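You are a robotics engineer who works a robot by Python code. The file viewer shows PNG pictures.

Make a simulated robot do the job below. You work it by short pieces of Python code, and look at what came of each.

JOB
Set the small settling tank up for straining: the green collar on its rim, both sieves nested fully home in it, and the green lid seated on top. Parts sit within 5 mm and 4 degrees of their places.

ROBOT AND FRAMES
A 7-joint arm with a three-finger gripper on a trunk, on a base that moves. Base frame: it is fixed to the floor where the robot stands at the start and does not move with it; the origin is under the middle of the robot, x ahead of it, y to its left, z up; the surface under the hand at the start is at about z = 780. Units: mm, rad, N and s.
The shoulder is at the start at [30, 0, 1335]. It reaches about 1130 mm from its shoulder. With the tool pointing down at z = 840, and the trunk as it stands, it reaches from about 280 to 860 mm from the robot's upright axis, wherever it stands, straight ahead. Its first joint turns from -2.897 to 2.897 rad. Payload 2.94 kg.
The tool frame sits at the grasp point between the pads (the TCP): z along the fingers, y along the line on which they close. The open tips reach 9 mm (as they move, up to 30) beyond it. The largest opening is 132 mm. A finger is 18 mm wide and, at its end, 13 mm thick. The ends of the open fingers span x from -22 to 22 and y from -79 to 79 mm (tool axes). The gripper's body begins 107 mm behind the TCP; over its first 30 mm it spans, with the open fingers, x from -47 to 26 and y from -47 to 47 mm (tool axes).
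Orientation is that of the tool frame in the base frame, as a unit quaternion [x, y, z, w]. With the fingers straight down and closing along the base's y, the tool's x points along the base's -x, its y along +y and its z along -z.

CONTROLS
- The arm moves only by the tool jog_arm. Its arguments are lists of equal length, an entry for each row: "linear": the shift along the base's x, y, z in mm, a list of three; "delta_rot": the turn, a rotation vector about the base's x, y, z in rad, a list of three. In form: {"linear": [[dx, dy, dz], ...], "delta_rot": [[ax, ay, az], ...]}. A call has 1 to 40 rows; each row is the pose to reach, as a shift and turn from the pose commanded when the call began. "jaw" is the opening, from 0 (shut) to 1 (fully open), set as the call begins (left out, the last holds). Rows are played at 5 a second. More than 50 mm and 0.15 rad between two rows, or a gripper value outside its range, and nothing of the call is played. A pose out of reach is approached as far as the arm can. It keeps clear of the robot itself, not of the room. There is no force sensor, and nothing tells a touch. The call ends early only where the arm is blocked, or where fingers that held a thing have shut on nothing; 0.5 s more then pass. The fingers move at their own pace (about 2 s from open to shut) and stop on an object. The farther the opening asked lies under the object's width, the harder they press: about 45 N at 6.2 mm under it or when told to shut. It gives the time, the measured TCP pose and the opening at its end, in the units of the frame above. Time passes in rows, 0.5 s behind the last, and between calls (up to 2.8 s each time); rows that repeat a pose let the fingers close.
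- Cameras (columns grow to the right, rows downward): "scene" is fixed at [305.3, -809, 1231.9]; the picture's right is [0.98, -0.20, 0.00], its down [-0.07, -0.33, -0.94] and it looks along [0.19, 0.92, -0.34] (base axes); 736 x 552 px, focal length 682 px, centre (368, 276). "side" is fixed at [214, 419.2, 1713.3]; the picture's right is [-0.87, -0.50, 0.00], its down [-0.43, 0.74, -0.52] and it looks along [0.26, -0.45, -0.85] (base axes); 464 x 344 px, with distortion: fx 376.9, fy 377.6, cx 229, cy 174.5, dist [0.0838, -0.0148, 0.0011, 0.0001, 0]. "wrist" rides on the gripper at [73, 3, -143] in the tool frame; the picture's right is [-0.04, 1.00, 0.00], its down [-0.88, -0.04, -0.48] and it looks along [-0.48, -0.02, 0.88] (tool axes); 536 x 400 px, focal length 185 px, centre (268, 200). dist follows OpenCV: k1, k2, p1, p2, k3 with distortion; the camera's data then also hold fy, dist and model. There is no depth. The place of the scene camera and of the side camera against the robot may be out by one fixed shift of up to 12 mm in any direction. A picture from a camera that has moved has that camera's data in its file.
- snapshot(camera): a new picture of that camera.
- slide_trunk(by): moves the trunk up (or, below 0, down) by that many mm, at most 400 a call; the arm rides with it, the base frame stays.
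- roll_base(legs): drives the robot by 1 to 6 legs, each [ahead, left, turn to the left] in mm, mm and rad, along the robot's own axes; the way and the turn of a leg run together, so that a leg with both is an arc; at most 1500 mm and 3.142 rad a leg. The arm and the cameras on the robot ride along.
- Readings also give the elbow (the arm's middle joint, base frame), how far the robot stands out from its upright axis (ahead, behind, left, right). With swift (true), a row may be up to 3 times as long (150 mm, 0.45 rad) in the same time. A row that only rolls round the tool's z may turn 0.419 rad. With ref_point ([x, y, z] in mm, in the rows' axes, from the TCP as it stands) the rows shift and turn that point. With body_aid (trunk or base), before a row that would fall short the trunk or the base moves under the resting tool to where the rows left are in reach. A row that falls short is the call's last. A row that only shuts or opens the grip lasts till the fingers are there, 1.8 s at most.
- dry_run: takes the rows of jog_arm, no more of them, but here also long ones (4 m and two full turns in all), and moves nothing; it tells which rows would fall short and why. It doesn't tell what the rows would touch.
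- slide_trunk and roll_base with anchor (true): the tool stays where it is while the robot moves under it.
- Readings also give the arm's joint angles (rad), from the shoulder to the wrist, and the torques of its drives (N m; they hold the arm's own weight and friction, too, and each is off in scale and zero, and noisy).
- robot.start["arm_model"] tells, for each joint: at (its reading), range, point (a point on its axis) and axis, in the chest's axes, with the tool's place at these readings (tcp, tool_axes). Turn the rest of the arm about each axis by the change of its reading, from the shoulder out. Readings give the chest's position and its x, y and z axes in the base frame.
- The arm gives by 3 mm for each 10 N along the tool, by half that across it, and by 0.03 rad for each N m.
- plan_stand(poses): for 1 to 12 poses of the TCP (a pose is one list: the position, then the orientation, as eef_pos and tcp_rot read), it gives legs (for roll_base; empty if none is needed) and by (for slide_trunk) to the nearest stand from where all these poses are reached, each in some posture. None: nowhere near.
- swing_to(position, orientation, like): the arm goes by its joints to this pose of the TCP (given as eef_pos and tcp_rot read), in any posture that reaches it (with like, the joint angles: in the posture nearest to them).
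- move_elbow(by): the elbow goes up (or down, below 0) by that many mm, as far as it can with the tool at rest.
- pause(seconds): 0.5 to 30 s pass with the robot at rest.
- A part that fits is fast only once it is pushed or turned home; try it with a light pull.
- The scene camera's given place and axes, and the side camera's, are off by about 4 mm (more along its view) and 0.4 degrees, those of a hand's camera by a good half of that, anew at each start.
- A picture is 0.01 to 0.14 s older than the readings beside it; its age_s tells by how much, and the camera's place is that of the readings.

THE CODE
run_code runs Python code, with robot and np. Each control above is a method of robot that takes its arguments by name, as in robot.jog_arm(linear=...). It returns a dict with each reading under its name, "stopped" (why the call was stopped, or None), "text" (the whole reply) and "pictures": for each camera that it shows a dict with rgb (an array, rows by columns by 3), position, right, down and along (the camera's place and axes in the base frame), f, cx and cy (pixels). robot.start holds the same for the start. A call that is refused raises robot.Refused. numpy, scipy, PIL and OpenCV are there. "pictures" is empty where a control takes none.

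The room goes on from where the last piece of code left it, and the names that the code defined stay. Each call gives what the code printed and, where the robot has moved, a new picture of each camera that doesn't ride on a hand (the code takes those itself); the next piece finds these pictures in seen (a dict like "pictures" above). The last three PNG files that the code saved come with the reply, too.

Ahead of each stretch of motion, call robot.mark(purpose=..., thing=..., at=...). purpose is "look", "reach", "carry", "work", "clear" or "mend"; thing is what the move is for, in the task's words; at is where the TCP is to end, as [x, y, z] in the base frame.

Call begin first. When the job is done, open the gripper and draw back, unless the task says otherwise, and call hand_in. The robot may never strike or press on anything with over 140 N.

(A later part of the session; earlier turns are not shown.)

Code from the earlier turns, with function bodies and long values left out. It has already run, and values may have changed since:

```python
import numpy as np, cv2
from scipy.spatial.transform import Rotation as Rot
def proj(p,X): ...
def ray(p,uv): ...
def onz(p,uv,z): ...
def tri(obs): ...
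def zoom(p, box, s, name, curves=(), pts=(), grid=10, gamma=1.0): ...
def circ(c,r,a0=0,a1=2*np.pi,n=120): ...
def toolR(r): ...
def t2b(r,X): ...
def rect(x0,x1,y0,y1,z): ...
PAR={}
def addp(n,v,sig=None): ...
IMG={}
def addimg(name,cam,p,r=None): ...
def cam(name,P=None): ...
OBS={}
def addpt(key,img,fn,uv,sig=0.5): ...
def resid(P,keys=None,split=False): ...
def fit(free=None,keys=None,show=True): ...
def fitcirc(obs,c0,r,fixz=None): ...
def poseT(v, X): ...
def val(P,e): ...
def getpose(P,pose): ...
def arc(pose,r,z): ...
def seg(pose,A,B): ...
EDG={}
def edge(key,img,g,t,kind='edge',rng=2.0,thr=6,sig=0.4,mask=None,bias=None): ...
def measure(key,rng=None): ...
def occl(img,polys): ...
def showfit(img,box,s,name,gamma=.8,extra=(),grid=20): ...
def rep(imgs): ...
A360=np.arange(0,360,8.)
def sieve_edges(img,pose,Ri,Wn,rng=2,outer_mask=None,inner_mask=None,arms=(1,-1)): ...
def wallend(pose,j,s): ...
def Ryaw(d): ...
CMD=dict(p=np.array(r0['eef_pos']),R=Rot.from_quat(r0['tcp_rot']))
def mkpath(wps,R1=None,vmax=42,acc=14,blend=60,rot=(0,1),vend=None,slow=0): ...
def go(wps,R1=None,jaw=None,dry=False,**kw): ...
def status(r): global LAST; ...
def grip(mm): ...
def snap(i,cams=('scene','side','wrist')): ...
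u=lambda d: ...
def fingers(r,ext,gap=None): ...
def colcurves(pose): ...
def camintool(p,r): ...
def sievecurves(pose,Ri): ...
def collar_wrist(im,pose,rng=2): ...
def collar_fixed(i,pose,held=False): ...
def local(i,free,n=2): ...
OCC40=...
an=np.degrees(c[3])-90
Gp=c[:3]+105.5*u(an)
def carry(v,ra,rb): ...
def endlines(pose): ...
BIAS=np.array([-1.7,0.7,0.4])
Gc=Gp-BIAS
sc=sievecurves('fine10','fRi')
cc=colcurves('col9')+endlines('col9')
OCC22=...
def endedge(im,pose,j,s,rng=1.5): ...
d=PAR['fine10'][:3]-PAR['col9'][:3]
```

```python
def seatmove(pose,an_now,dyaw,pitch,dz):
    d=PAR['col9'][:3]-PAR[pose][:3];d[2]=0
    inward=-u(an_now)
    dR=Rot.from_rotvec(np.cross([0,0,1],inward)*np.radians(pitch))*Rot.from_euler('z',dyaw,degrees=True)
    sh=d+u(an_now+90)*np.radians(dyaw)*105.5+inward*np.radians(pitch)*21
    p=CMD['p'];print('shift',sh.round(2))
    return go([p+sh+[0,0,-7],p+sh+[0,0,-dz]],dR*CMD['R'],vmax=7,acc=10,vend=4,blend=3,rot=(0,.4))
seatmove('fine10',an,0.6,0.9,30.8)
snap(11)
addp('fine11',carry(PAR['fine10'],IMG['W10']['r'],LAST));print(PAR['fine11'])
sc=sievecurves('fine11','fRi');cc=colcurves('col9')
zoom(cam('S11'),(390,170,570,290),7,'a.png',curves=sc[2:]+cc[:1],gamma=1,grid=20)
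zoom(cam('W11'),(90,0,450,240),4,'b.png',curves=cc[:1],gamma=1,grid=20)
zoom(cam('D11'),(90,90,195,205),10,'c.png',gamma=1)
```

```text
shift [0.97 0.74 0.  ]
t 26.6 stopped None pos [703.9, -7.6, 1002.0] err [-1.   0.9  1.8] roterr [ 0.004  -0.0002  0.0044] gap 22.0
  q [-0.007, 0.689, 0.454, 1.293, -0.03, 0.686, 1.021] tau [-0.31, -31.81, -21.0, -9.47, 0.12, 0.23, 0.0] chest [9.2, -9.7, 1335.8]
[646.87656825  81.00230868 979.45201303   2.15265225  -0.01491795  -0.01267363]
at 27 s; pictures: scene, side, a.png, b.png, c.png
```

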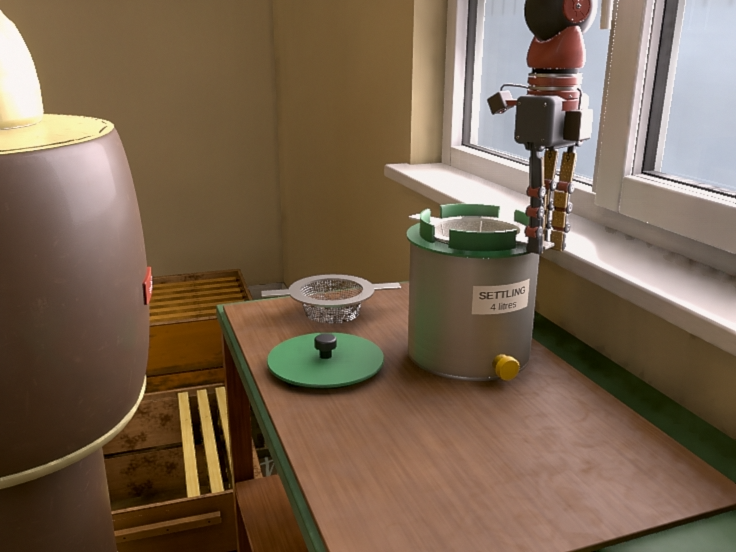

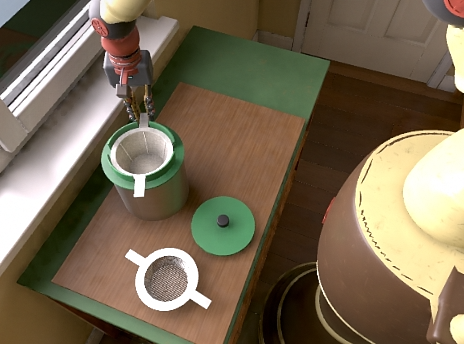

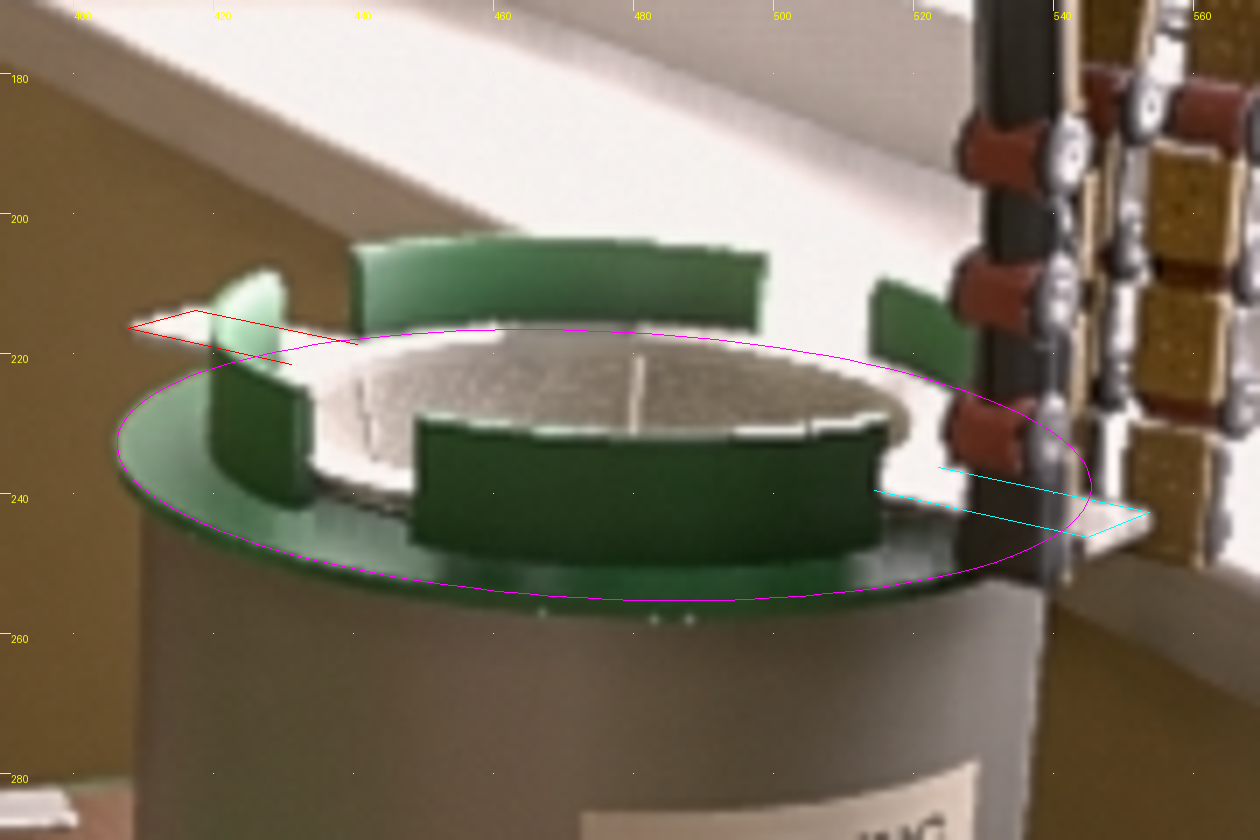

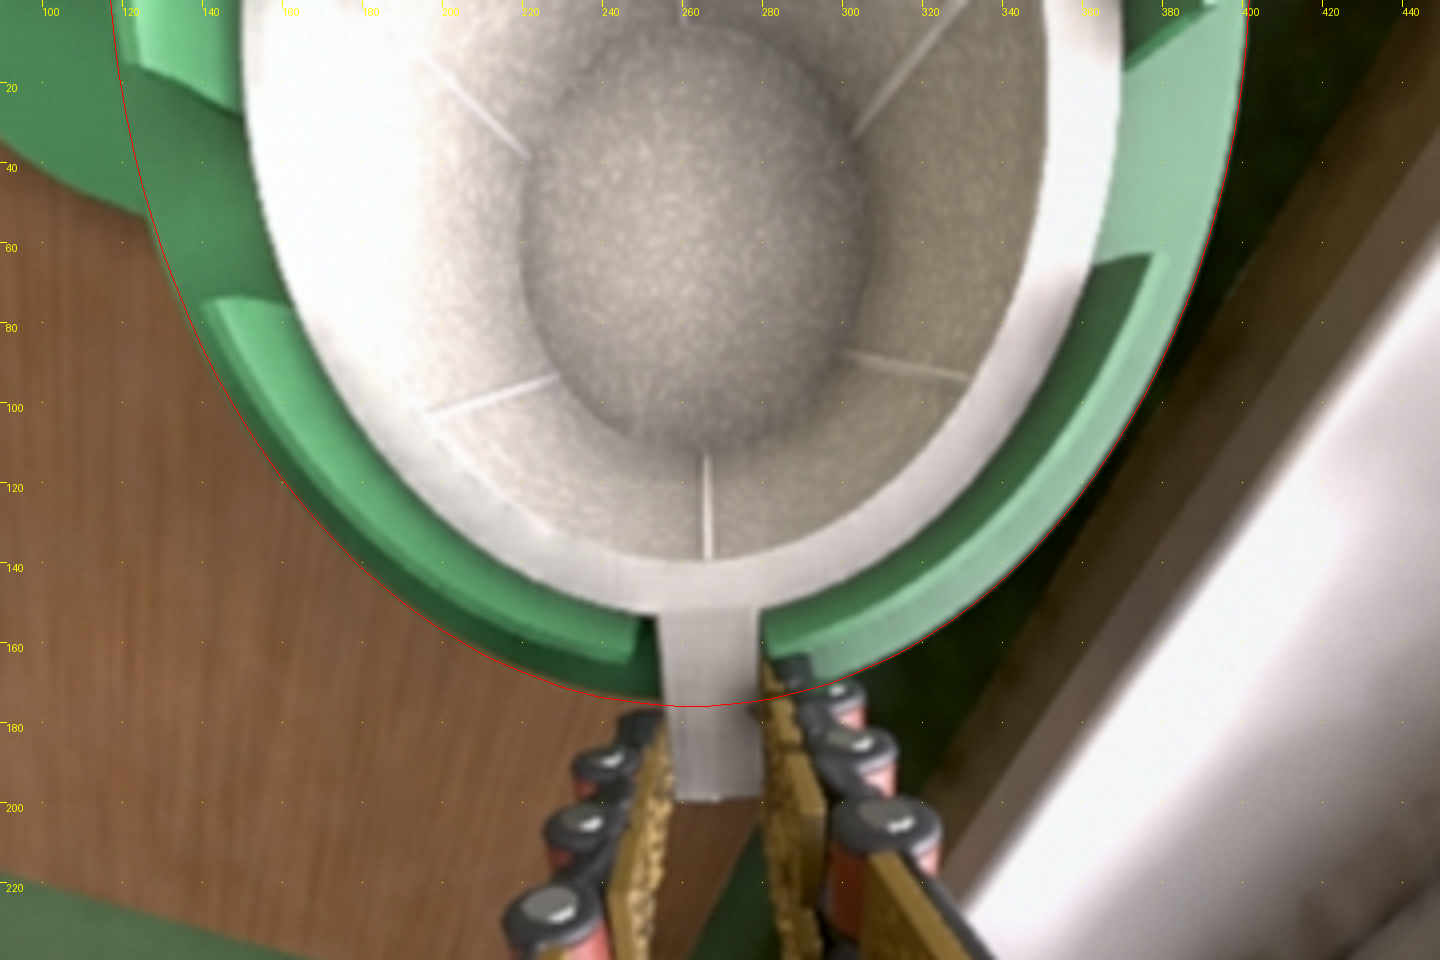

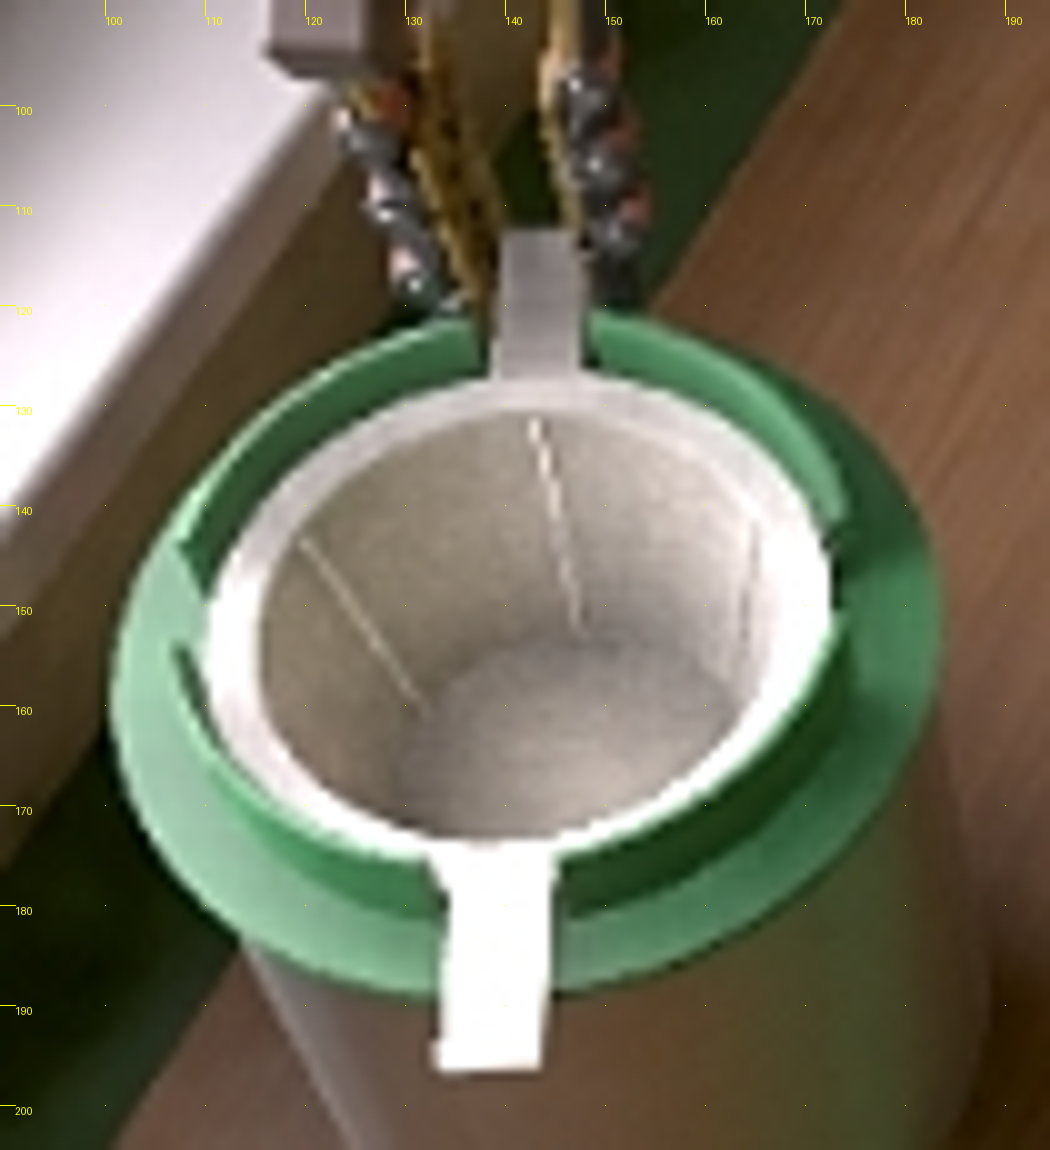

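```python
p=CMD['p']
robot.mark(purpose='clear',thing='fine sieve',at=(p+BIAS+[0,0,55]).round(1).tolist())
grip(32)
snap(12)
print(onz(cam('D0'),[(133,15),(60,105),(0,178)],940).round(0))
zoom(cam('S12'),(390,170,570,290),7,'a.png',curves=cc[:1],gamma=1,grid=20)
zoom(cam('W12'),(90,0,450,240),4,'b.png',curves=cc[:1],gamma=1,grid=20)
zoom(cam('D12'),(90,90,195,205),10,'c.png',gamma=1)
```

```text
t 27.5 stopped None pos [703.8, -7.6, 1002.0] err [-1.1  0.9  1.8] roterr [-0.0014 -0.0018  0.0026] gap 31.5
  q [-0.007, 0.689, 0.454, 1.295, -0.031, 0.686, 1.023] tau [-0.27, -31.58, -20.85, -9.46, -0.07, 0.02, -0.05] chest [9.2, -9.5, 1335.8]
[[1005. -351.  940.]
 [ 946.   47.  940.]
 [ 909.  285.  940.]]
at 28 s; pictures: scene, side, a.png, b.png, c.png
```

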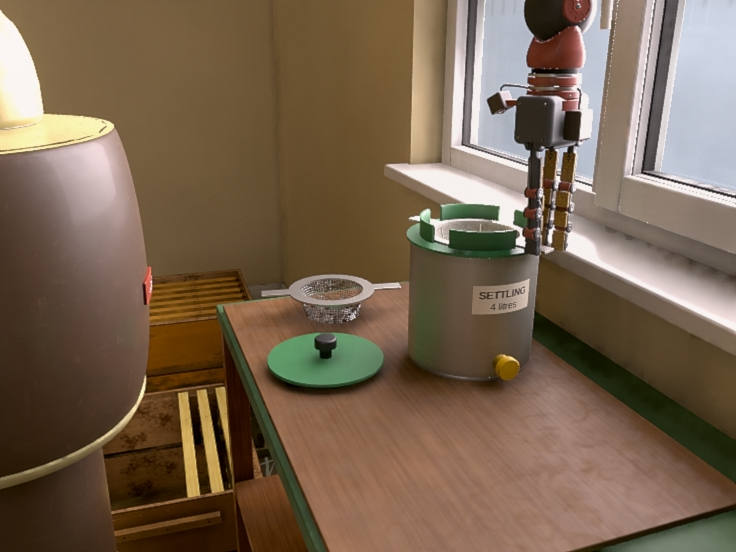

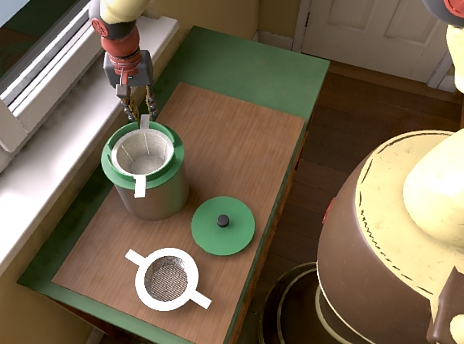

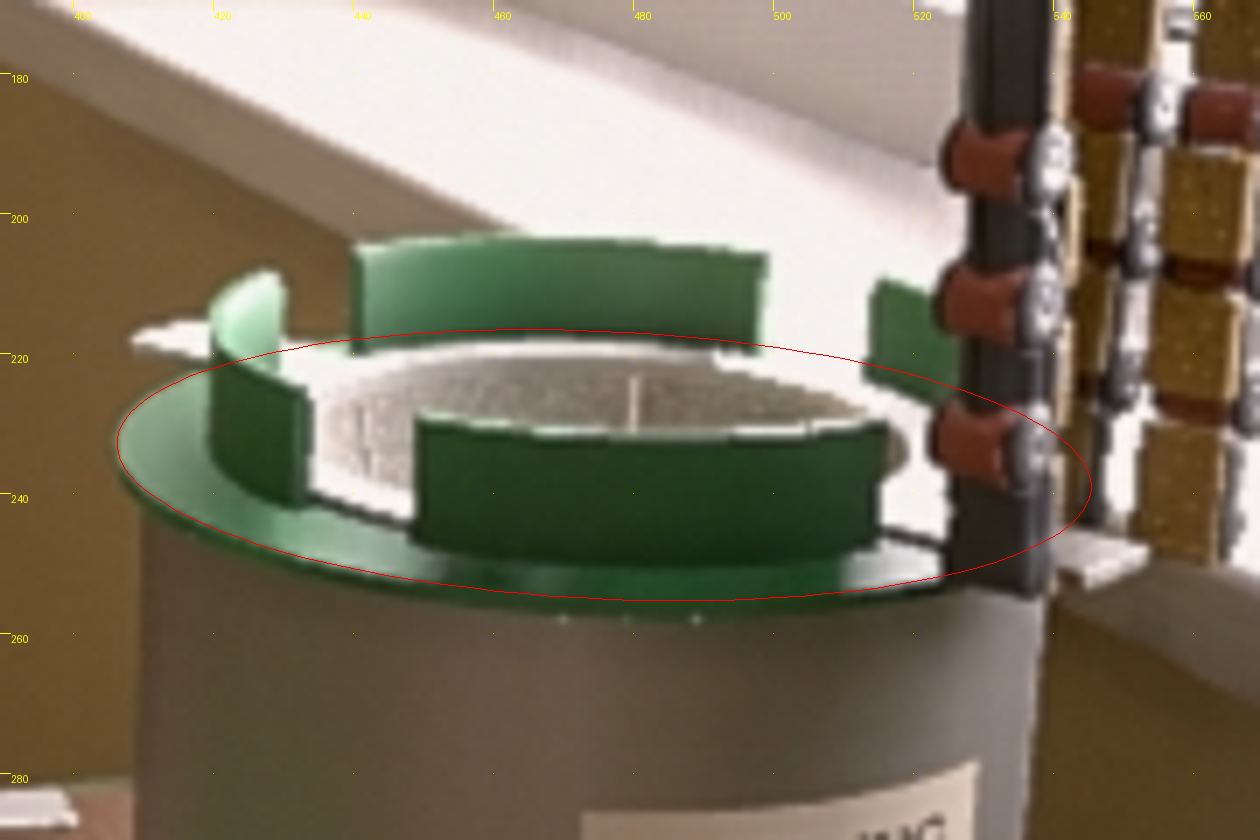

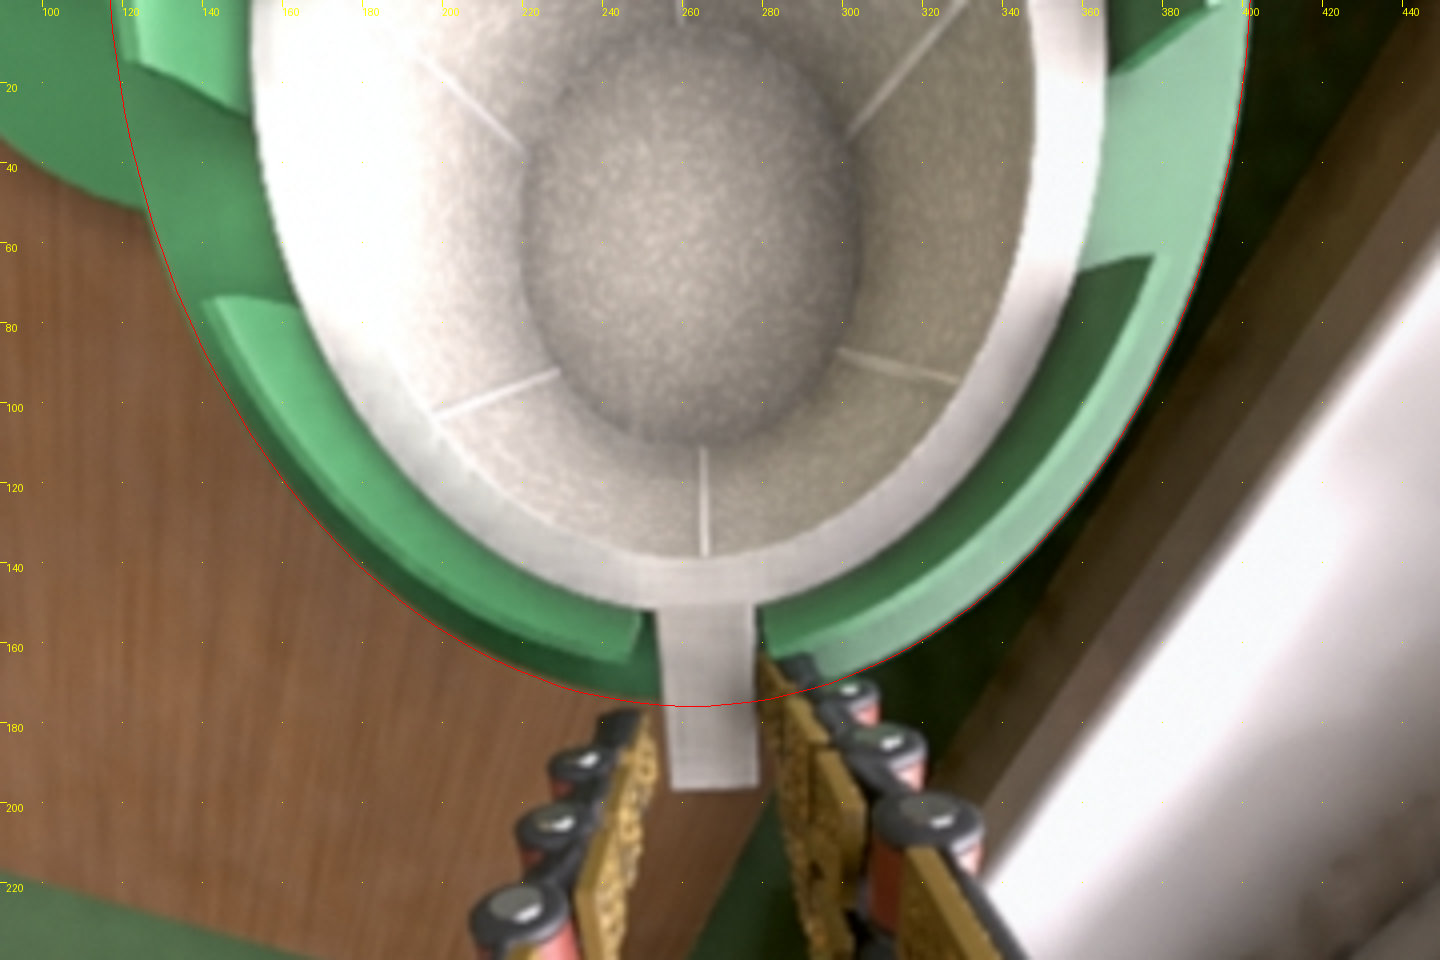

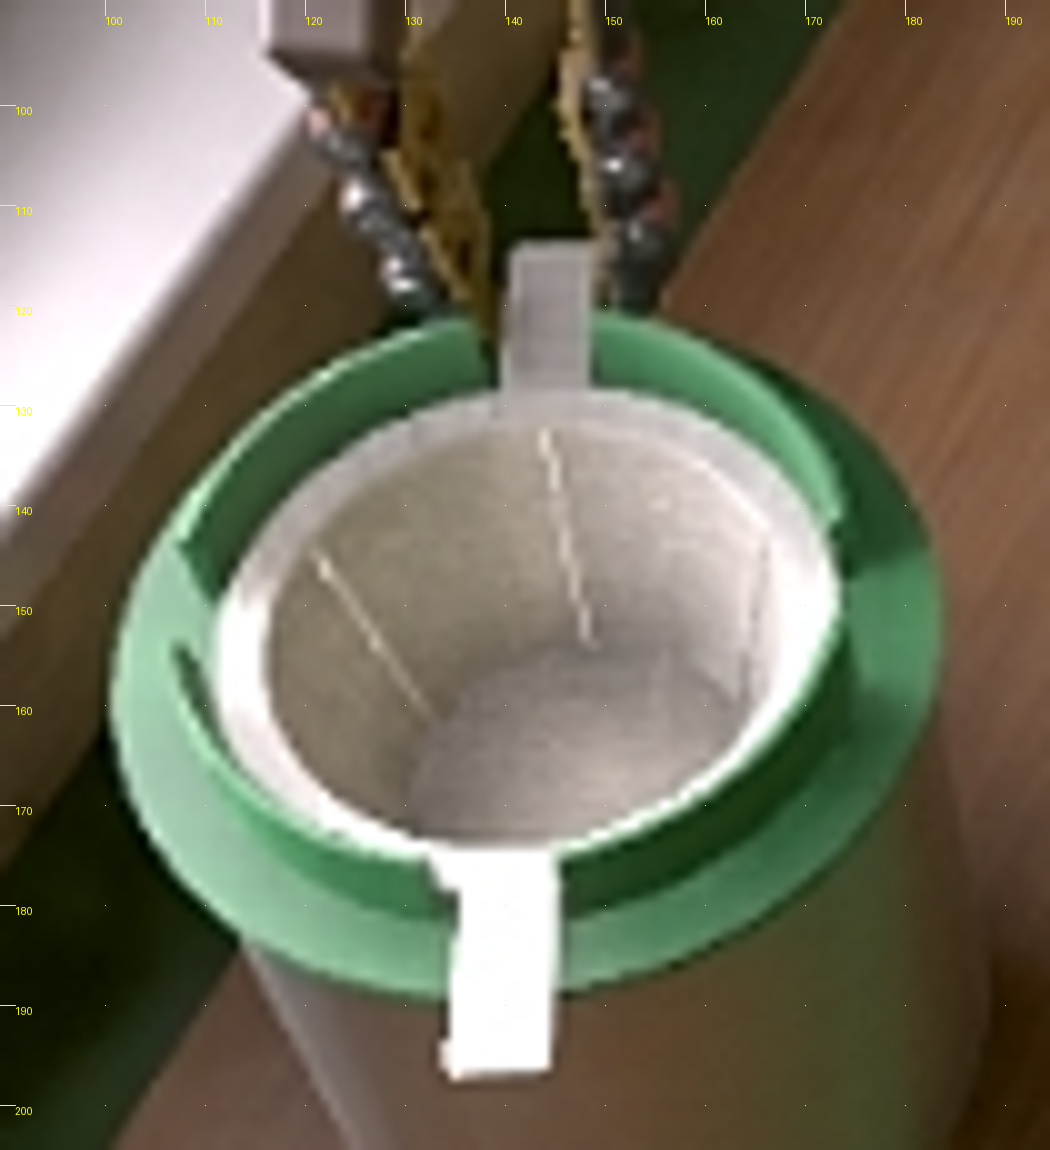

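```python
k=PAR['coar0'];ak=np.degrees(k[3]);print(k,ak)
G=k[:3]+105.5*u(ak);G[2]=k[2]+20.7
robot.mark(purpose='reach',thing='coarse sieve',at=G.round(1).tolist())
Gc=G-BIAS;p=CMD['p']
go([p+u(an)*2+[0,0,68],[Gc[0],Gc[1],1066],[Gc[0],Gc[1],876]],Ryaw(ak),jaw=40,blend=[32,75],vmax=40,acc=12,vend=10,rot=(.1,.72))
snap(13)
addp('fine13',np.r_[PAR['col9'][:3]+[0,0,3],PAR['col9'][3]+np.pi/2,0,0])
sc=sievecurves('coar0','kRi');fc=sievecurves('fine13','fRi')
zoom(cam('S13'),(330,180,570,320),6,'a.png',curves=fingers(LAST,29.9)+sc+fc[2:],gamma=.8,grid=20)
zoom(cam('W13'),(0,0,470,300),3,'b.png',curves=fingers(LAST,29.9)+sc,gamma=1,grid=20)
```

```text
[468.20428346 272.00962214 831.30820847  -0.02988224] -1.7121262809898365
t 31.2 stopped None pos [574.2, 269.6, 876.6] err [-1.2  1.4  0.6] roterr [-0.002   0.     -0.0041] gap 39.6
  q [-0.475, 0.78, 0.585, 1.323, -0.026, 0.452, 0.531] tau [0.14, -33.71, -20.16, -7.94, -0.07, -0.06, 0.01] chest [8.5, -6.4, 1336.2]
at 31 s; pictures: scene, side, a.png, b.png
```

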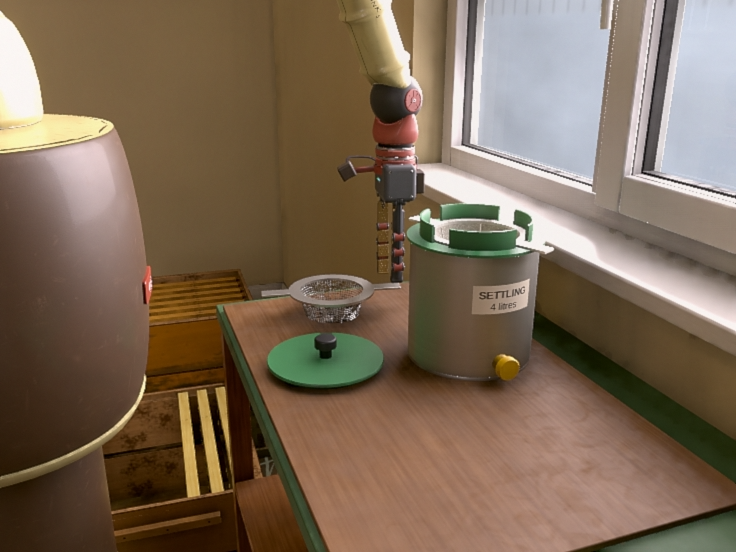

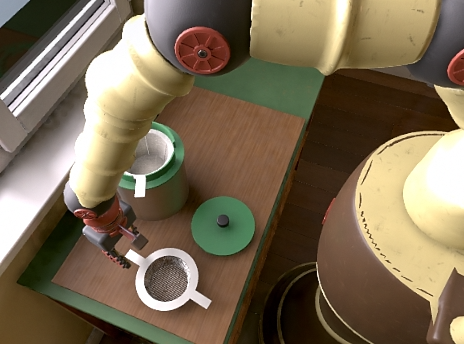

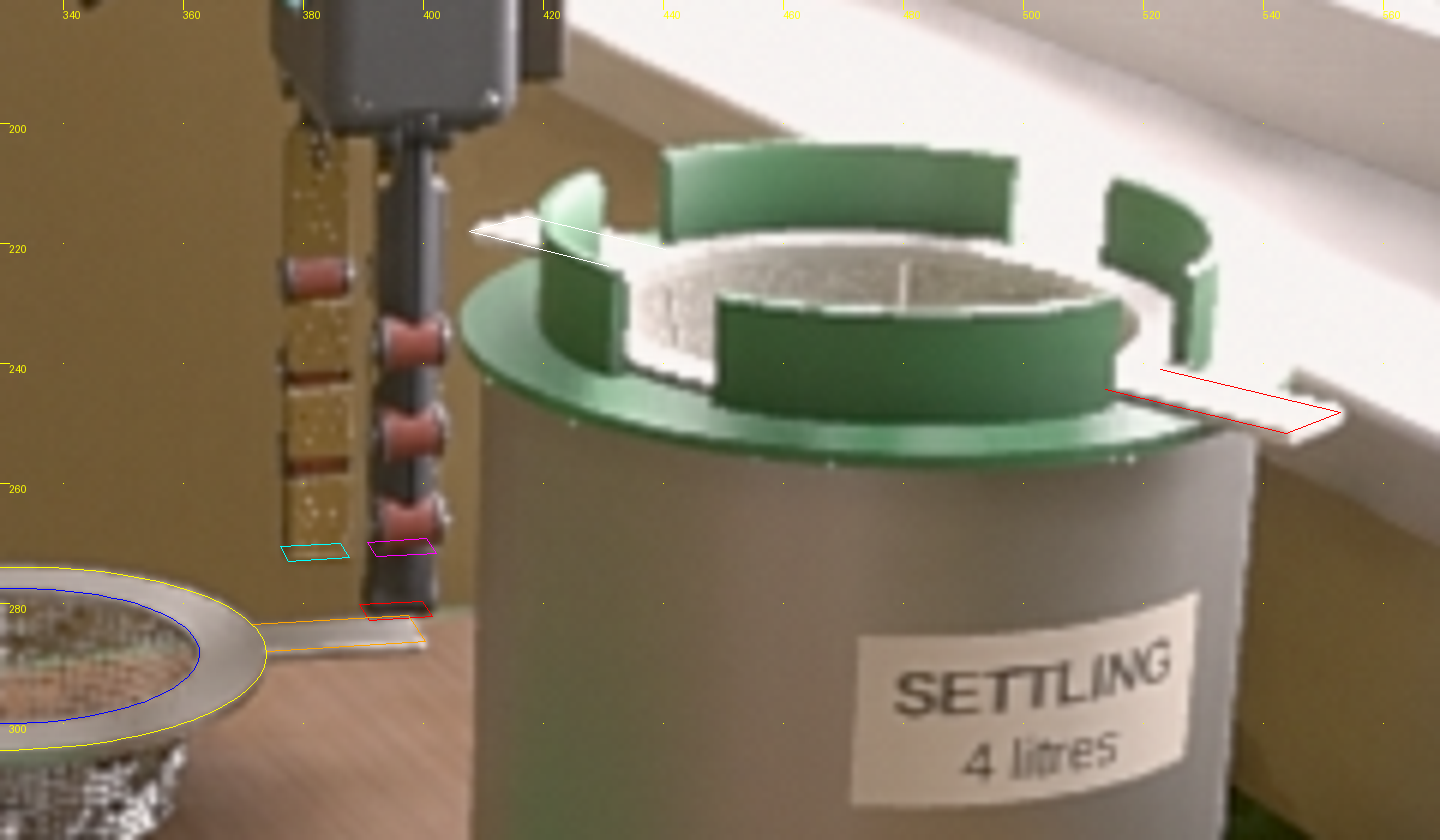

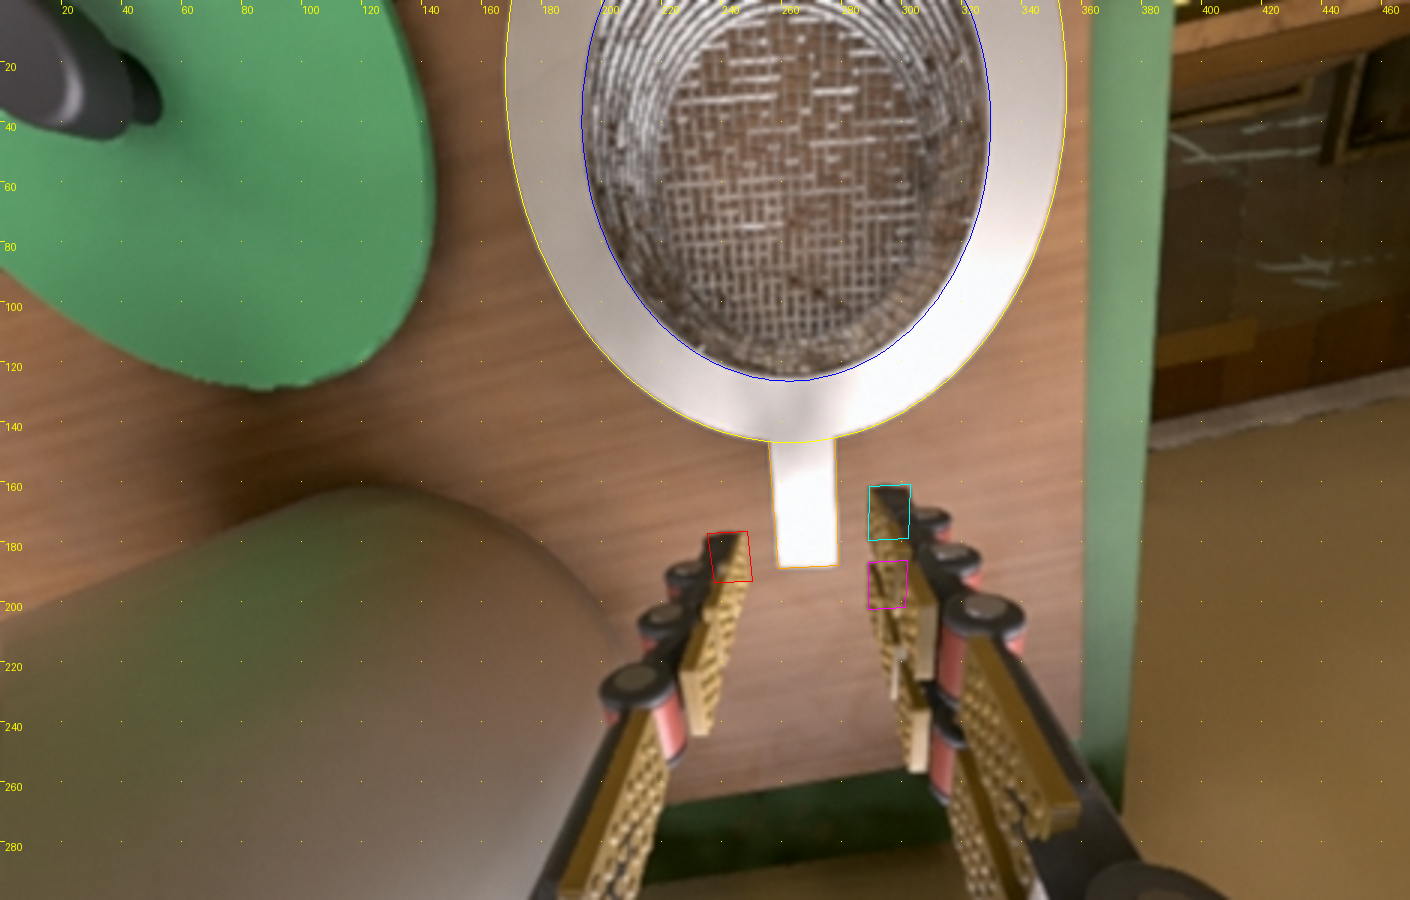

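```python
occl('W13',OCC40);sieve_edges('W13','coar0','kRi','kW',2,arms=(1,),inner_mask=lambda u,v:v>50)
edge(('lid','W13'),'W13',arc('lid0','lR',0),np.arange(0,360,5),'edge',2.5,mask=lambda u,v:u<45)
fit(show=['coar0','lid0'])
k=PAR['coar0'];ak=np.degrees(k[3])
G=k[:3]+105.5*u(ak);G[2]=k[2]+20.7;print(G,ak)
BIAS=np.array([-1.5,1.3,0.4])
go([G-BIAS],Ryaw(ak),vmax=12,acc=12,vend=6)
grip(13)
snap(14);r14=LAST
sc=sievecurves('coar0','kRi')
zoom(cam('S14'),(250,230,430,340),7,'a.png',curves=fingers(LAST,28.4)+sc,gamma=.8)
zoom(cam('W14'),(140,0,400,260),4,'b.png',curves=fingers(LAST,28.4)+sc,gamma=1,grid=20)
```

```text
coar0 [467.98 271.89 831.09  -0.03] +- [0.5  0.51 0.52 0.  ]
lid0 [428.85  80.17 800.99] +- [0.41 0.45 0.53]
[573.43234533 268.85879951 851.78754362] -1.645604670571038
t 32.6 stopped None pos [572.1, 269.6, 852.0] err [-2.8  2.   0.6] roterr [-0.002   0.     -0.0053] gap 39.6
  q [-0.476, 0.848, 0.546, 1.326, -0.026, 0.417, 0.534] tau [0.76, -35.15, -17.4, -9.05, -0.05, 0.01, -0.09] chest [8.3, -6.4, 1336.3]
t 34.2 stopped None pos [571.4, 269.2, 852.2] err [-3.5  1.6  0.8] roterr [-0.002   0.     -0.0053] gap 22.2
  q [-0.475, 0.85, 0.545, 1.326, -0.023, 0.419, 0.527] tau [-0.44, -32.34, -19.66, -7.86, 0.0, -0.17, 0.01] chest [8.4, -6.5, 1336.3]
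at 34 s; pictures: scene, side, a.png, b.png
```

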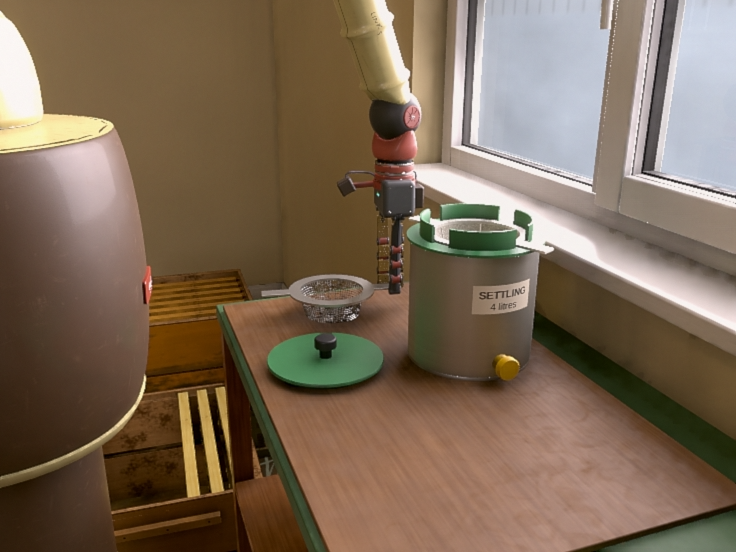

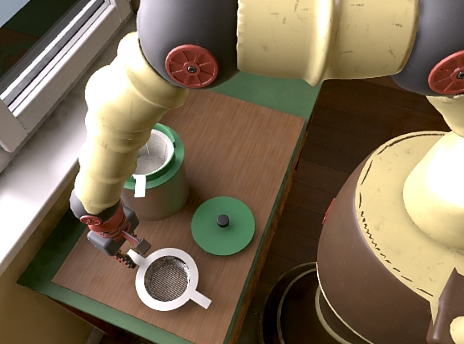

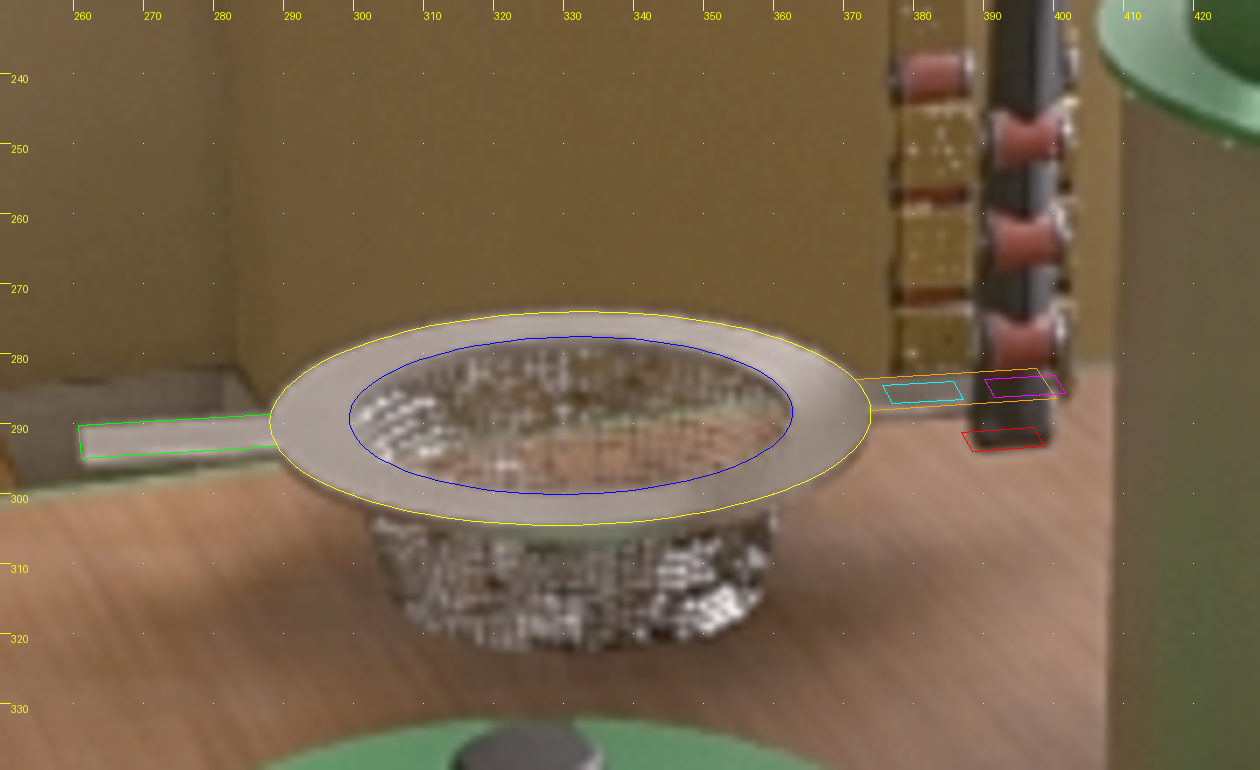

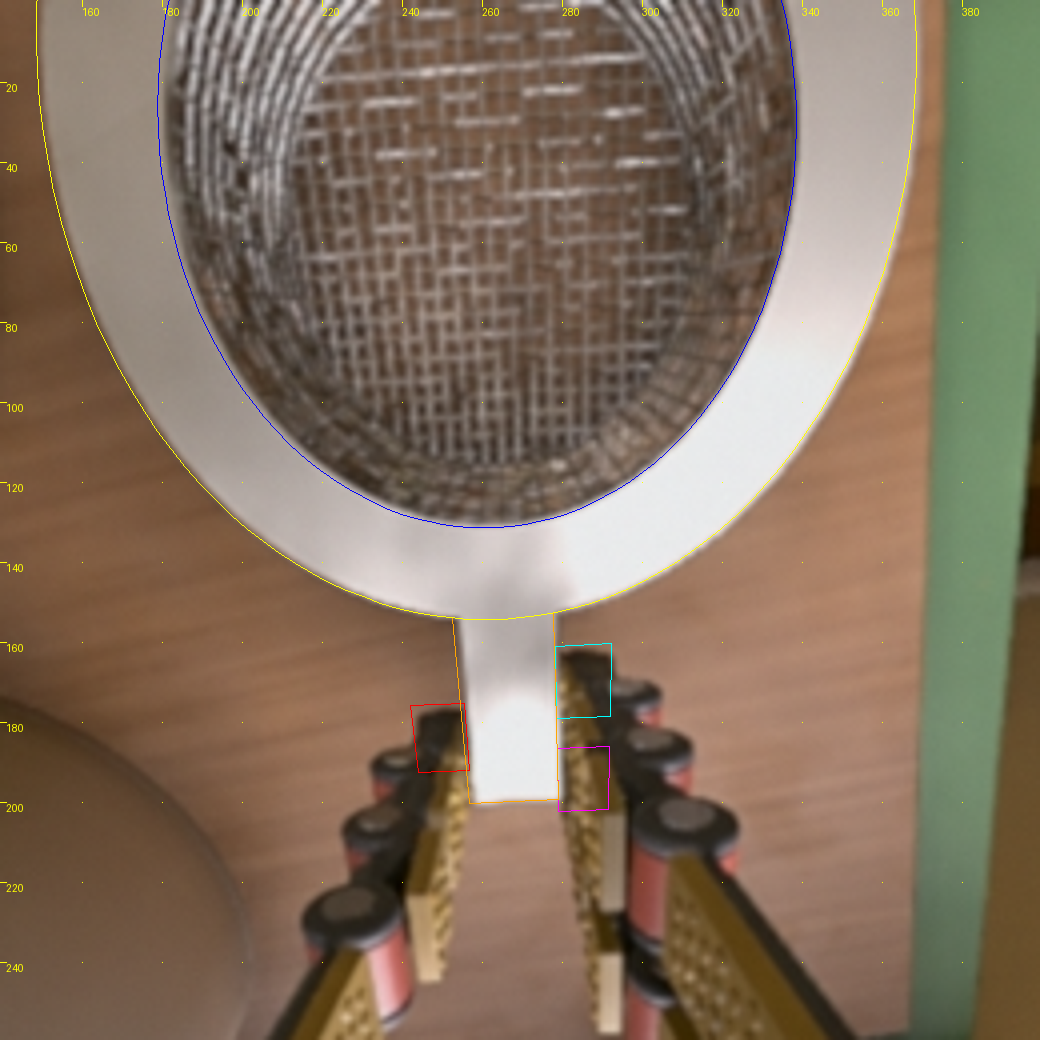

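```python
c=PAR['col9'];an=np.degrees(c[3]);print(an)
Gp=c[:3]+104.3*u(an);Gp[2]=1001
robot.mark(purpose='carry',thing='coarse sieve',at=Gp.round(1).tolist())
BIAS=np.array([-2.0,1.0,0.6]);Gc=Gp-BIAS;p=CMD['p']
go([[p[0],p[1],1092],[Gc[0],Gc[1],1092],[Gc[0],Gc[1],1031]],Ryaw(an),blend=[70,50],vmax=35,acc=10,vend=7,rot=(.3,.86))
snap(15)
addp('coar15',carry(PAR['coar0'],r14,LAST));print(PAR['coar15'],PAR['col9'])
sc=sievecurves('coar15','kRi');cc=colcurves('col9')
zoom(cam('S15'),(390,150,570,280),7,'a.png',curves=sc,gamma=1,grid=20)
zoom(cam('W15'),(60,0,460,240),3,'b.png',curves=sc+cc[:1]+fc[2:],gamma=1,grid=20)
zoom(cam('D15'),(80,100,205,210),9,'c.png',curves=sc,gamma=1)
```

```text
33.15844995753495
t 38.2 stopped None pos [733.4, 137.7, 1029.2] err [-1.9  1.5 -1.8] roterr [ 0.0063 -0.0002  0.0015] gap 22.2
  q [-0.204, 0.777, 0.36, 1.18, -0.003, 0.819, -0.374] tau [0.08, -37.8, -23.6, -11.51, -0.15, 0.03, 0.01] chest [10.8, -8.4, 1336.2]
[ 647.31093369   80.46046249 1007.70988111    0.58550697    0.00797623    0.00092446] [646.02227243  80.12748694 971.51978094   0.57872413]
at 38 s; pictures: scene, side, a.png, b.png, c.png
```

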